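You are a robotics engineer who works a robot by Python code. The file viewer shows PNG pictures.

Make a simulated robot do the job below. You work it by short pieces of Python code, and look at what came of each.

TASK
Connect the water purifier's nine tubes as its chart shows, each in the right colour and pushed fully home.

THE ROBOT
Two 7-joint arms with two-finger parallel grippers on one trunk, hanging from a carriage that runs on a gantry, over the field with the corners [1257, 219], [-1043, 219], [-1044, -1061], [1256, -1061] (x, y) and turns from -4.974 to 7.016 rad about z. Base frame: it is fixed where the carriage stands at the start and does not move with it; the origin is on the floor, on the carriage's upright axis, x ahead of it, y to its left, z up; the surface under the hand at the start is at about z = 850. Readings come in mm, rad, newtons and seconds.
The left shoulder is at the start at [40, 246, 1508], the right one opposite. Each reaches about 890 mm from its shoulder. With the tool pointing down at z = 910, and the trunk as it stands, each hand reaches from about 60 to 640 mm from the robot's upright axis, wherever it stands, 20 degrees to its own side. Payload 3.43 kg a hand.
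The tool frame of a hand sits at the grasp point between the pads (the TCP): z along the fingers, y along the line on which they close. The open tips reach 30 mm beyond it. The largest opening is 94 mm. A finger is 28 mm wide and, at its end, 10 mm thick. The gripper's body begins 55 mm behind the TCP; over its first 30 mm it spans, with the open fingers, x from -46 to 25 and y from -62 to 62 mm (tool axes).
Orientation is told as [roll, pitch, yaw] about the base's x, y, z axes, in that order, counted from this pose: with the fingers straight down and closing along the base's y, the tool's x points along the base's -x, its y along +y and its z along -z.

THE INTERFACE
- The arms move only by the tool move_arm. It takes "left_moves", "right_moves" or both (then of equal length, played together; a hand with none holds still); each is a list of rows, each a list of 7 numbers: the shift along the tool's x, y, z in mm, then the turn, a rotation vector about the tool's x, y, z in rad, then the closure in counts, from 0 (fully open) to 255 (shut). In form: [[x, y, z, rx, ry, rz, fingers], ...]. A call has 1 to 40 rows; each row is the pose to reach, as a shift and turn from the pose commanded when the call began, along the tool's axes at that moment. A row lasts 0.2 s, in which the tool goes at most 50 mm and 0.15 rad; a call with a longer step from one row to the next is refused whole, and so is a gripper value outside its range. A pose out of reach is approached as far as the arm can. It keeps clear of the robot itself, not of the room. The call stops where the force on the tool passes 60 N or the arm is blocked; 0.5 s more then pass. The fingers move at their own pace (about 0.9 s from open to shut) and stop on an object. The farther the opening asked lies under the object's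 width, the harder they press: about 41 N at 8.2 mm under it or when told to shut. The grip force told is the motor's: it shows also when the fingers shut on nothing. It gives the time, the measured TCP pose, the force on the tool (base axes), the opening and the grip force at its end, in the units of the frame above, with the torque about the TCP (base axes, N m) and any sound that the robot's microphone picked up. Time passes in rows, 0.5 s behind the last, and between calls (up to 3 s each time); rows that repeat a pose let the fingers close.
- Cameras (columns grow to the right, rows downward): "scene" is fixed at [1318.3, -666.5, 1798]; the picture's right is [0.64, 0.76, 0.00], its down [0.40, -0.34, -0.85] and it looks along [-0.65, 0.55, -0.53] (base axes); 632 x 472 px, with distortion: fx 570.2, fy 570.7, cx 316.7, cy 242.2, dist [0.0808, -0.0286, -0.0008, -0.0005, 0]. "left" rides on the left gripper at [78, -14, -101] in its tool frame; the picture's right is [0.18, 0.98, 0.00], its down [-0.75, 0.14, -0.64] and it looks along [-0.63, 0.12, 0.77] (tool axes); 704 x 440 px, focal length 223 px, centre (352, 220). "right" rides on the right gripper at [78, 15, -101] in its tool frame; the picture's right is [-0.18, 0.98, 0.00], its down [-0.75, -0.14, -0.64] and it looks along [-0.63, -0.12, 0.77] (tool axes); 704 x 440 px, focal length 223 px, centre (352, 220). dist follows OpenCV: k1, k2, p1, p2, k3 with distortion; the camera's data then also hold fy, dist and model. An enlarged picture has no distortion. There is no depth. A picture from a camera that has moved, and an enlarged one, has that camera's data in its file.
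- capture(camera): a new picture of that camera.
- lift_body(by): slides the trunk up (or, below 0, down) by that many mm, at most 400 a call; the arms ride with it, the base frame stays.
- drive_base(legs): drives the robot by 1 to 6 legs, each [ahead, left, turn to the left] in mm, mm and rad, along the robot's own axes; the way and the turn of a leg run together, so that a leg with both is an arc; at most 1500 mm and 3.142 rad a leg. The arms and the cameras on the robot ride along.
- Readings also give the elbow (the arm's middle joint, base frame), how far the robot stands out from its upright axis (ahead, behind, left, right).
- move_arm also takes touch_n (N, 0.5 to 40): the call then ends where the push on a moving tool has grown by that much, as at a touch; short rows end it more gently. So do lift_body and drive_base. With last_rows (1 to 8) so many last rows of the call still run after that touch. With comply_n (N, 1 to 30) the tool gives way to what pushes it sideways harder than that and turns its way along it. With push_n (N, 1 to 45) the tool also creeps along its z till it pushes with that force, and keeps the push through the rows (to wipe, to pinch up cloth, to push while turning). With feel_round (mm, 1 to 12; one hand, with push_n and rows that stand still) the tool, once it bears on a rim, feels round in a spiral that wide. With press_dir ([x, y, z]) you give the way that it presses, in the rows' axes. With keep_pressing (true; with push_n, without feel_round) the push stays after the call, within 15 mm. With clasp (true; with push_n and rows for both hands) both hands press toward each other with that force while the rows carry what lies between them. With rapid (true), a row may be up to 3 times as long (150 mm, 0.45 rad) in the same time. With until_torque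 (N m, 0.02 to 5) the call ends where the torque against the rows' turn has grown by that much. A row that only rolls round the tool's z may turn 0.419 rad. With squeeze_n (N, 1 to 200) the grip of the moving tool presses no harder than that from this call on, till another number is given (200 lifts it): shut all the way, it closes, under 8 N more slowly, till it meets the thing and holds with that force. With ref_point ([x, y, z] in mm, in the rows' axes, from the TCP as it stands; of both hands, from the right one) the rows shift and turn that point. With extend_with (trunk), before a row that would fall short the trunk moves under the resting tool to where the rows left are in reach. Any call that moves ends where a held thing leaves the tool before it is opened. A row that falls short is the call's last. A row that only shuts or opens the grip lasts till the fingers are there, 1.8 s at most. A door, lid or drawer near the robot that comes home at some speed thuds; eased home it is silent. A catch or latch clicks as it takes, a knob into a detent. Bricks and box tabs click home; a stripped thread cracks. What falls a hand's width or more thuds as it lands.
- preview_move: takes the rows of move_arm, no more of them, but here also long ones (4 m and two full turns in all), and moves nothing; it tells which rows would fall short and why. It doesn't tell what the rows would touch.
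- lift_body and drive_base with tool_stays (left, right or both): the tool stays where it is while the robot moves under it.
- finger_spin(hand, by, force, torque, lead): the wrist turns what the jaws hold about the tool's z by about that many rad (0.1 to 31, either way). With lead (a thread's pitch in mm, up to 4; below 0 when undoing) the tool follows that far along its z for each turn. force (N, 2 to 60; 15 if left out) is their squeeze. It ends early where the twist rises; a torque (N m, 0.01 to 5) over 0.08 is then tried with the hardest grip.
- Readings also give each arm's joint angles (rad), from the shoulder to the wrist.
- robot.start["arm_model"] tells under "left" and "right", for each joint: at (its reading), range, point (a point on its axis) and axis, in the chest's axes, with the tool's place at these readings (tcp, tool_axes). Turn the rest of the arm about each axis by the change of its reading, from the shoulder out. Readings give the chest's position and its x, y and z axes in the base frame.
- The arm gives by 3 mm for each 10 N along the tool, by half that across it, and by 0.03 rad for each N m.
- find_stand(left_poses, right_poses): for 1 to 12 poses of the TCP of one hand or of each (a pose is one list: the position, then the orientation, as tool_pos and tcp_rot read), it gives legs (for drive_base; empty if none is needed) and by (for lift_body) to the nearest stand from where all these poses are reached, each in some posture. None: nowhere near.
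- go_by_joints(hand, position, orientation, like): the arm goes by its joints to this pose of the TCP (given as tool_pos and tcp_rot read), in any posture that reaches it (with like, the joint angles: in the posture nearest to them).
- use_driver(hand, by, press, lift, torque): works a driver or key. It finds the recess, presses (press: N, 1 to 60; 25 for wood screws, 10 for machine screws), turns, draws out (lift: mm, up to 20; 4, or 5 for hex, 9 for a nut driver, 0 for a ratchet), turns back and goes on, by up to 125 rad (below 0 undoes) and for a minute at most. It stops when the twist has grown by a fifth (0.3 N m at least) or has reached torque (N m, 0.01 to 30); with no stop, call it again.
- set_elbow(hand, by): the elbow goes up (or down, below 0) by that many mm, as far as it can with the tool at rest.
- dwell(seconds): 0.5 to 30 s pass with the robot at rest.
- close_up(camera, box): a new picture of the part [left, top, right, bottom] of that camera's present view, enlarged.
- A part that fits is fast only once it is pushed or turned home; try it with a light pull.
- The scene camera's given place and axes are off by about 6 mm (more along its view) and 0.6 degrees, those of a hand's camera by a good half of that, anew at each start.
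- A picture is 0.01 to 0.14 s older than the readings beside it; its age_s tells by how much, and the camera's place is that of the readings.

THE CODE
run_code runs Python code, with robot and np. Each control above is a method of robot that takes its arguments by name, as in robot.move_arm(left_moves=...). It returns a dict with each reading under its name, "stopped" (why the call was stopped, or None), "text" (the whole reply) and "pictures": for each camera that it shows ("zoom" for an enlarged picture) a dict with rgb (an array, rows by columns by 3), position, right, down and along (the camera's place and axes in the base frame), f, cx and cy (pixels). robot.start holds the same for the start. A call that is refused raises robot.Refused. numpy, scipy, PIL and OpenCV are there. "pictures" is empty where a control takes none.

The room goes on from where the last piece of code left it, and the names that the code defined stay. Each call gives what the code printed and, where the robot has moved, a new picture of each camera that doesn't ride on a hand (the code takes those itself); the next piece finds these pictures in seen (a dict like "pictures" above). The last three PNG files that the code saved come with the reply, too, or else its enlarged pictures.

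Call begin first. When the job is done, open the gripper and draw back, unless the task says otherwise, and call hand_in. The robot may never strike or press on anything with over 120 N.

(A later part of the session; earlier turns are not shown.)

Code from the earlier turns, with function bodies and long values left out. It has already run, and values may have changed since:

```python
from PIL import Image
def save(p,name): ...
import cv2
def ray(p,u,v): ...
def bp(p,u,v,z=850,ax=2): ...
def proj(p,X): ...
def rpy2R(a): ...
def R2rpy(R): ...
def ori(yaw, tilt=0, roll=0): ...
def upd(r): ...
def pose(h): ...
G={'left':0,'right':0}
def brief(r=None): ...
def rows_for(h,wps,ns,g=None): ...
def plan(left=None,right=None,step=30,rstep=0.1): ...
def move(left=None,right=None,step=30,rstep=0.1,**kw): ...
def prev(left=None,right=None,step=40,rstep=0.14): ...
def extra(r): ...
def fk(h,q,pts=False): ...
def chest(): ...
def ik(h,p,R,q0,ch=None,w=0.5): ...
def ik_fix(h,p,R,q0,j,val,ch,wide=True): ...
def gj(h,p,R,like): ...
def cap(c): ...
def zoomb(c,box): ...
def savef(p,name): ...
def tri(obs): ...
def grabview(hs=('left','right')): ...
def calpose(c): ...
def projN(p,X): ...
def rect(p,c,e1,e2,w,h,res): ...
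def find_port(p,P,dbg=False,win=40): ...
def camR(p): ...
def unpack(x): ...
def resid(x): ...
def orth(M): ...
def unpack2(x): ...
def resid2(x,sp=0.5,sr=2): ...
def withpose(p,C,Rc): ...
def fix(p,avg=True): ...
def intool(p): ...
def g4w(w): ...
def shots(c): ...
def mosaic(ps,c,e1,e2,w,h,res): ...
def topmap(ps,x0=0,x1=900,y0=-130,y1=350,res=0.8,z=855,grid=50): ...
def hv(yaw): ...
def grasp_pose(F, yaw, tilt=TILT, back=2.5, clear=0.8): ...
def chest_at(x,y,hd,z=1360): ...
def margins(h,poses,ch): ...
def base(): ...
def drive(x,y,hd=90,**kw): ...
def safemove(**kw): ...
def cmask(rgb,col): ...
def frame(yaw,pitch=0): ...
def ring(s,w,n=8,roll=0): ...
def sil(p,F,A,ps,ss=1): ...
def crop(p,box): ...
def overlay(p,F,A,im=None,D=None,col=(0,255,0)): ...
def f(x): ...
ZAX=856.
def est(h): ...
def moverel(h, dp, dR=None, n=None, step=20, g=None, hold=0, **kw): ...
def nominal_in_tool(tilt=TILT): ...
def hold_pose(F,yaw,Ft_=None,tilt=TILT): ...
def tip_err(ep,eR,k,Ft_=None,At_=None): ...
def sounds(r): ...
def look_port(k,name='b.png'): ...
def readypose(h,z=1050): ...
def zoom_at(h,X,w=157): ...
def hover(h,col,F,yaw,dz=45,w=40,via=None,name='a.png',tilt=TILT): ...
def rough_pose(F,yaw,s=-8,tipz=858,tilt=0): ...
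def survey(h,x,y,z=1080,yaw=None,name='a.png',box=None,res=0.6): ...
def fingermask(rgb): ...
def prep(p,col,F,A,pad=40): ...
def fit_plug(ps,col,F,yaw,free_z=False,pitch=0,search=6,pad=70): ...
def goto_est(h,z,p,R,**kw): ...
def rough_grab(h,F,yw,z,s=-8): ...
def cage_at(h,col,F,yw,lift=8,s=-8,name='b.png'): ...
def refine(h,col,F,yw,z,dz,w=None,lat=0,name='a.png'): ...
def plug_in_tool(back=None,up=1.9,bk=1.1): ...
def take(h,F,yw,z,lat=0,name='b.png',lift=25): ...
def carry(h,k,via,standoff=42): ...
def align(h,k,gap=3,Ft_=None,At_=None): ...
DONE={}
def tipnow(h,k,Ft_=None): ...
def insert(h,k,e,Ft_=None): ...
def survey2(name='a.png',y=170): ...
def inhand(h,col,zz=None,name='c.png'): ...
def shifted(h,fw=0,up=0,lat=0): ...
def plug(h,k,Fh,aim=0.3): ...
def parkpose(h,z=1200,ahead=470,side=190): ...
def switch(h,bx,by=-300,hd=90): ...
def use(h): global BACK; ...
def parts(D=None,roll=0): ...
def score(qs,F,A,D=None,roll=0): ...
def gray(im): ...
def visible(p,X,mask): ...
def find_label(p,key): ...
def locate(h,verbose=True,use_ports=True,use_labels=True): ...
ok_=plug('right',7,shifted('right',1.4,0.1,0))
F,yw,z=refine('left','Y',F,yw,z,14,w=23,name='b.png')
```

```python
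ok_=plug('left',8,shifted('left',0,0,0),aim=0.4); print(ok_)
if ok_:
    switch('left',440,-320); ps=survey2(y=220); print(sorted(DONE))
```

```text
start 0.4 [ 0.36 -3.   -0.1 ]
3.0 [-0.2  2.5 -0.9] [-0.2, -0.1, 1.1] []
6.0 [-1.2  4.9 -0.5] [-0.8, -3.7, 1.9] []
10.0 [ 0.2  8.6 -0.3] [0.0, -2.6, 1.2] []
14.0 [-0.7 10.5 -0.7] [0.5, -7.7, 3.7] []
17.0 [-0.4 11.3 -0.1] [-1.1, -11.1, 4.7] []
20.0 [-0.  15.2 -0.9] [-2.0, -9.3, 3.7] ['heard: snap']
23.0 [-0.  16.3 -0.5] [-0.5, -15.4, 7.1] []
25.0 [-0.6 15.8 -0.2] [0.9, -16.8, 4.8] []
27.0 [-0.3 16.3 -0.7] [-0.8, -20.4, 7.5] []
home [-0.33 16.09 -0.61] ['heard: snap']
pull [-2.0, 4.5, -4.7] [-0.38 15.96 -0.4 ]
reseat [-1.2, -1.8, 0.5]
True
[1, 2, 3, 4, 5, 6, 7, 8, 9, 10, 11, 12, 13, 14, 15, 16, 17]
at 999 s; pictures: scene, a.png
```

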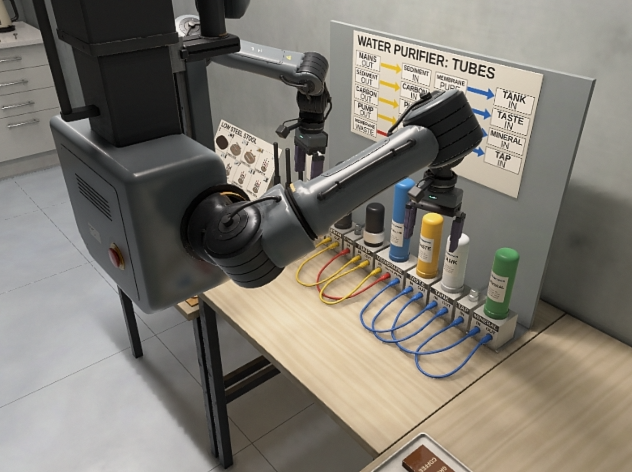

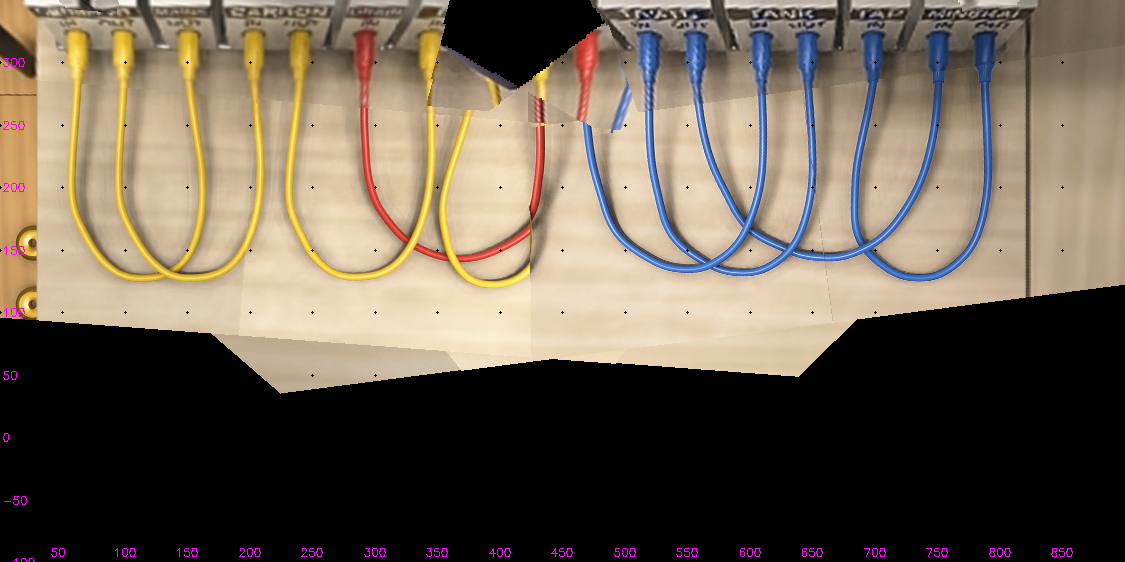

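```python
def check_shot(h,xc):
    sg=1 if h=='right' else -1
    G[h]=g4w(20); safemove(**{h:([xc-sg*40,238,975],ori(180 if h=='right' else 0,0))}); upd(robot.dwell(seconds=0.5))
    out=[]
    for dx in(-60,0,60):
        out.append(zoom_at(h,[xc+dx,300,890],w=130))
    return out
def strip(zs,x0,x1):
    res=0.16; ims=[dict(z,cam='scene') for z in zs]
    im=mosaic(ims,[(x0+x1)/2,296,893],[1,0,0],[0,-1,0],x1-x0,56,res)
    for yy in(308.9,308.9-34):
        v=int(round((324-yy)/res))
        for u in range(0,im.shape[1],12): cv2.line(im,(u,v),(u+4,v),(0,255,0),1)
    return im
switch('right',100,-300)
STR={}
for xc in(130,290):
    zs=check_shot('right',xc+10); STR[xc]=strip(zs,xc-85,xc+95)
Image.fromarray(np.vstack([STR[130],STR[290]])).save('a.png'); save(cap('right'),'b.png')
```

```text
at 1009 s; pictures: scene, a.png, b.png
```

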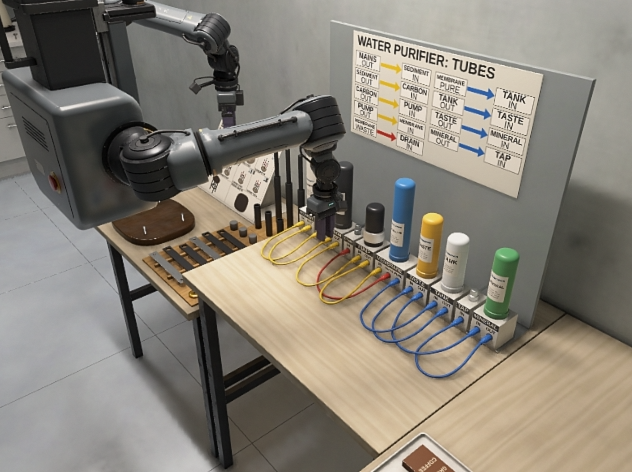

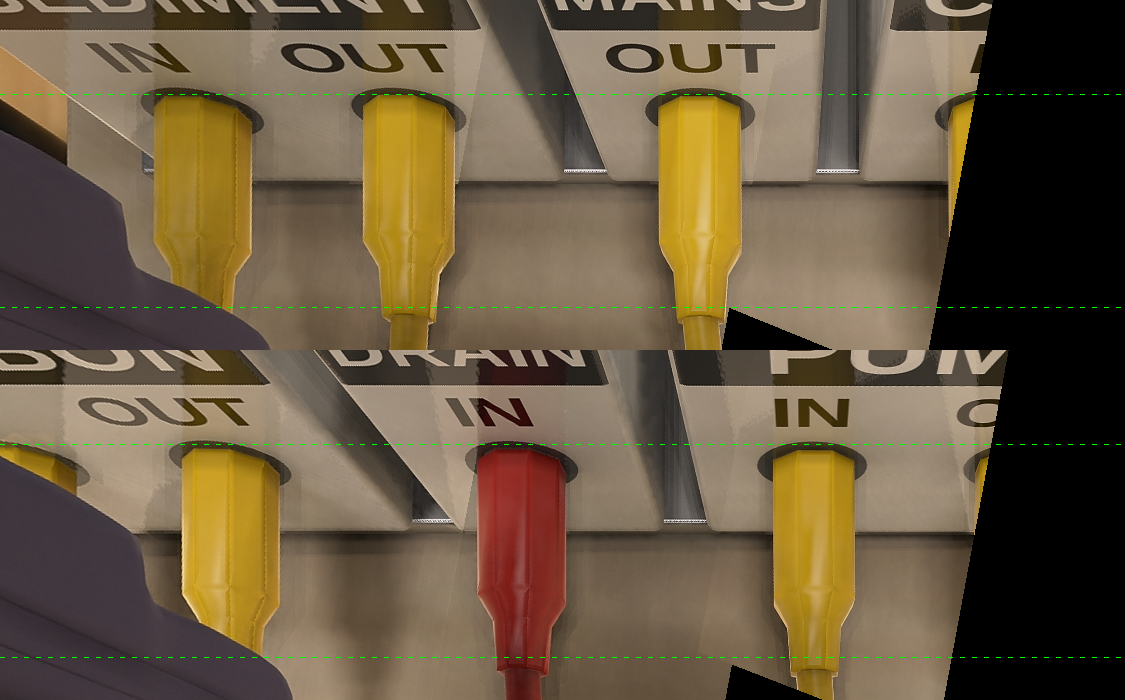

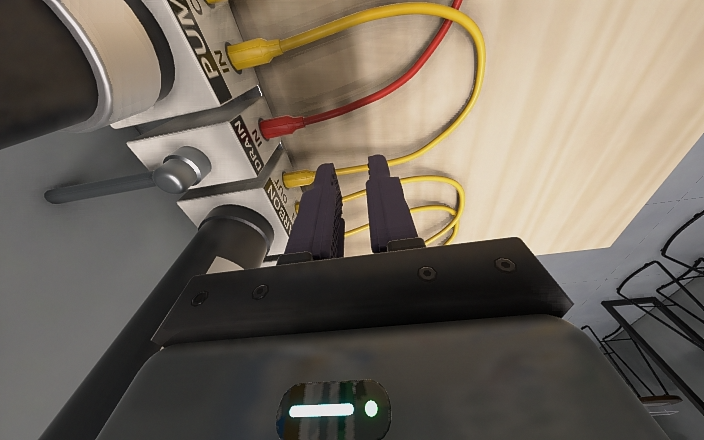

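```python
ims=[]
for xc,bx in((215,100),(420,230),(540,350),(665,480),(765,580)):
    if abs(bx-base()[0])>20:
        moverel('right',[0,-20,20]); drive(bx,-300)
    zs=check_shot('right',xc); ims.append(strip(zs,xc-95,xc+85))
Image.fromarray(np.vstack(ims[:3])).save('a.png'); Image.fromarray(np.vstack(ims[3:])).save('b.png')
```

```text
at 1025 s; pictures: scene, a.png, b.png
```

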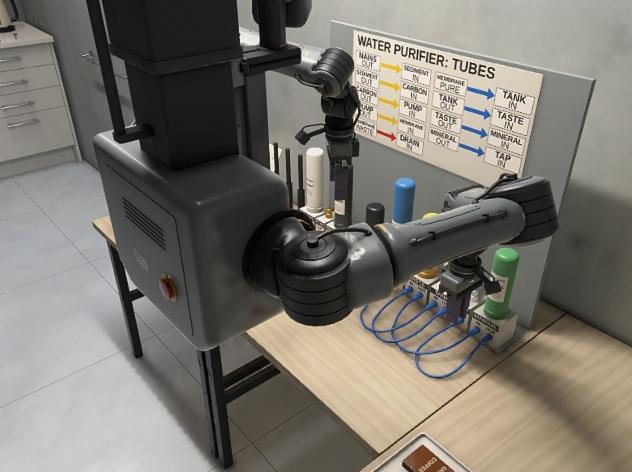

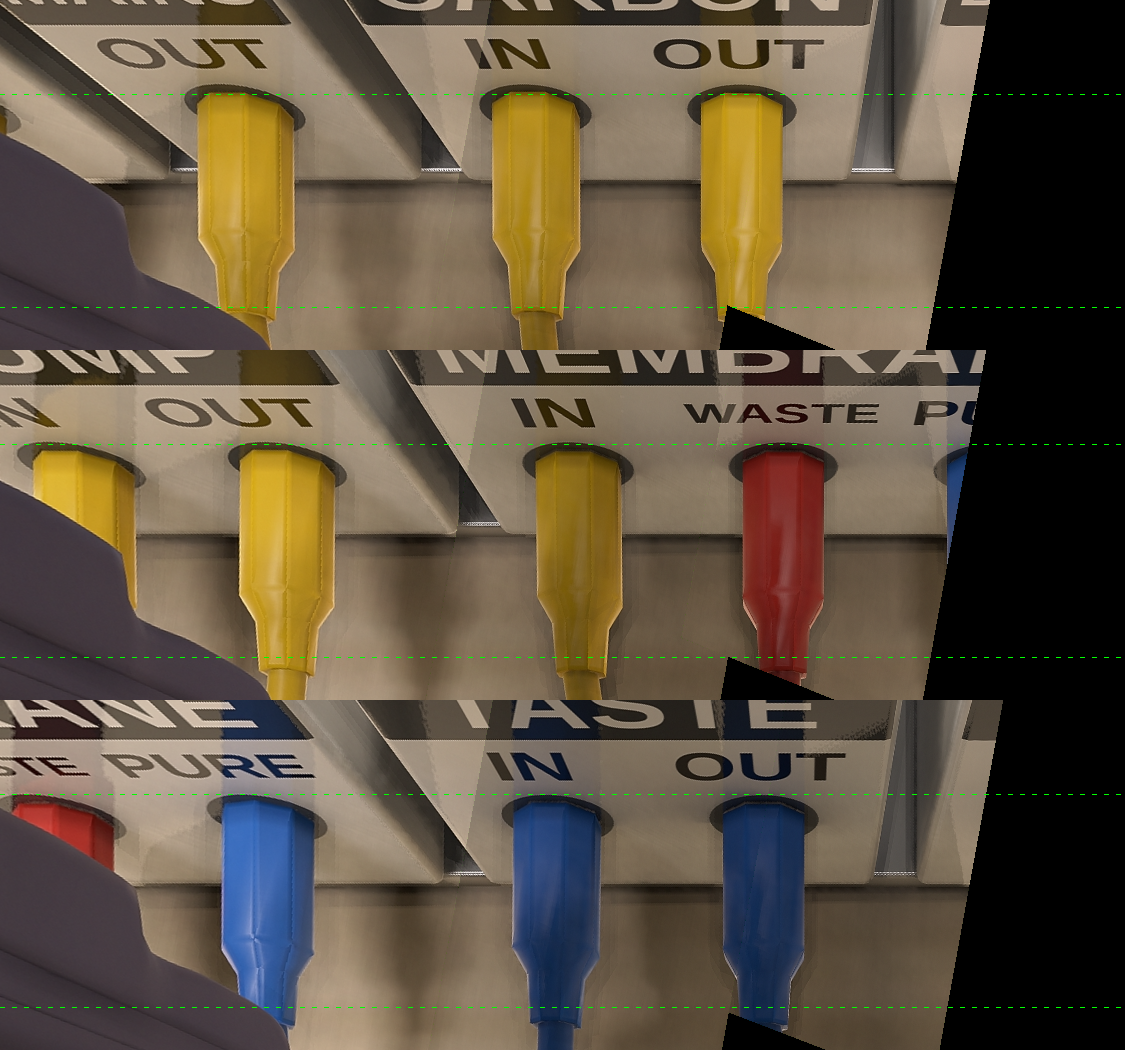

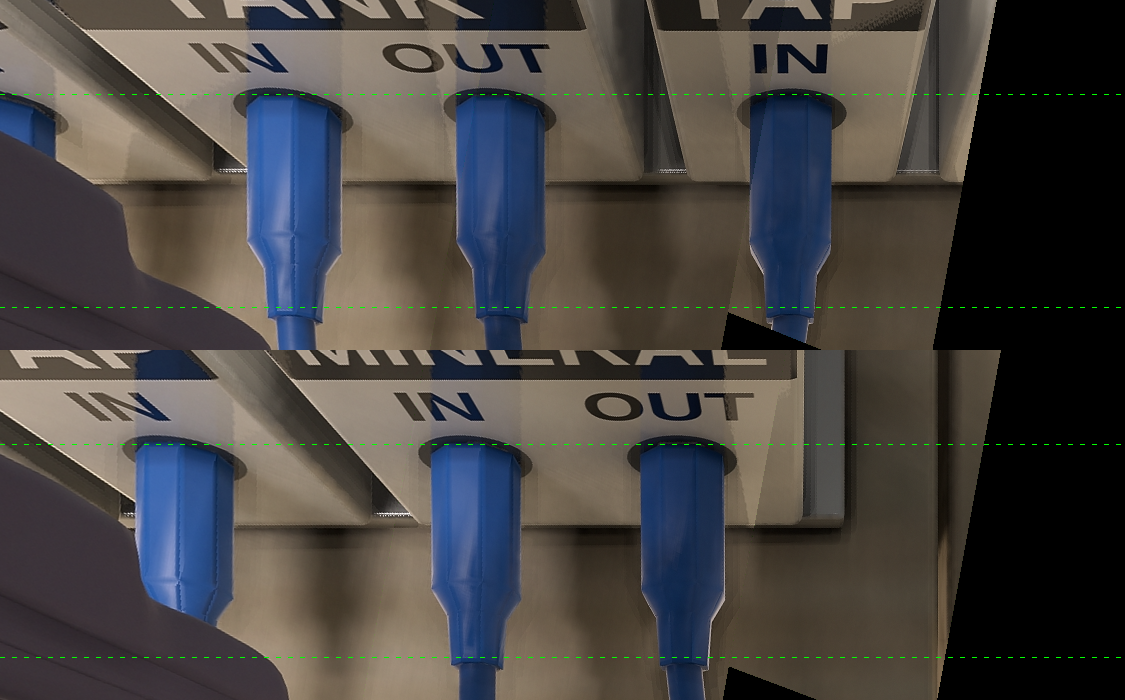

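```python
moverel('right',[0,-50,70])
G['left']=G['right']=0
safemove(left=parkpose('left'),right=parkpose('right'))
drive(100,-600); upd(robot.dwell(seconds=3)); brief()
save(zoomb('scene',[245,195,525,400]),'a.png'); save(zoomb('scene',[340,20,560,200]),'b.png')
```

```text
left [-102.9 -132.5 1199.3] [ 0.1  0.1 55.1] F [-0.5, 0.3, -0.1] w 94.0 g 0.0 q [ 2.27  0.57 -2.14  1.89 -1.24  0.5   2.2 ]
right [ 279.3 -128.4 1199.9] [2.000e-01 1.000e-01 1.251e+02] F [-0.2, -0.4, -0.4] w 94.0 g 0.0 q [ 2.24  0.59 -2.1   1.89 -1.28  0.48  2.18]
at 1036 s; pictures: scene, a.png, b.png
```

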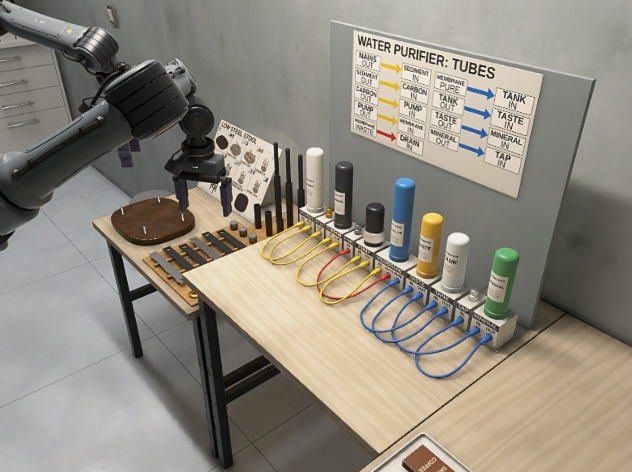

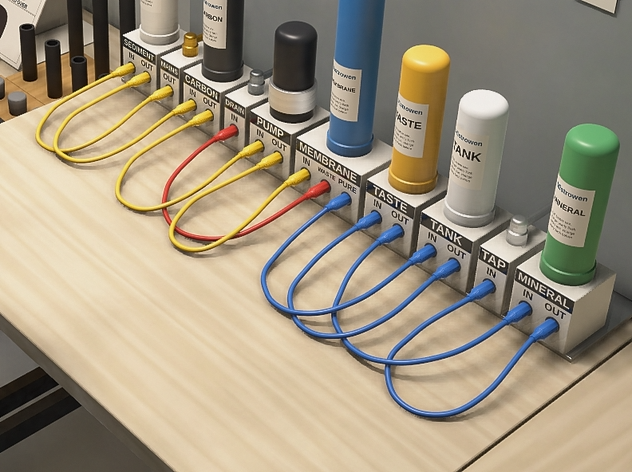

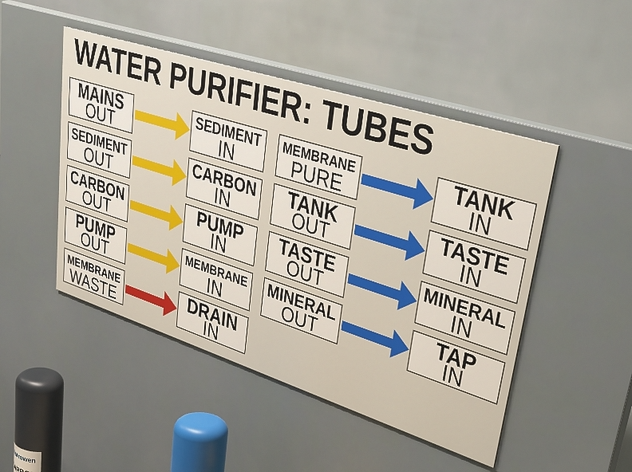

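Request:
hand_in()

```text
Handed in.
```

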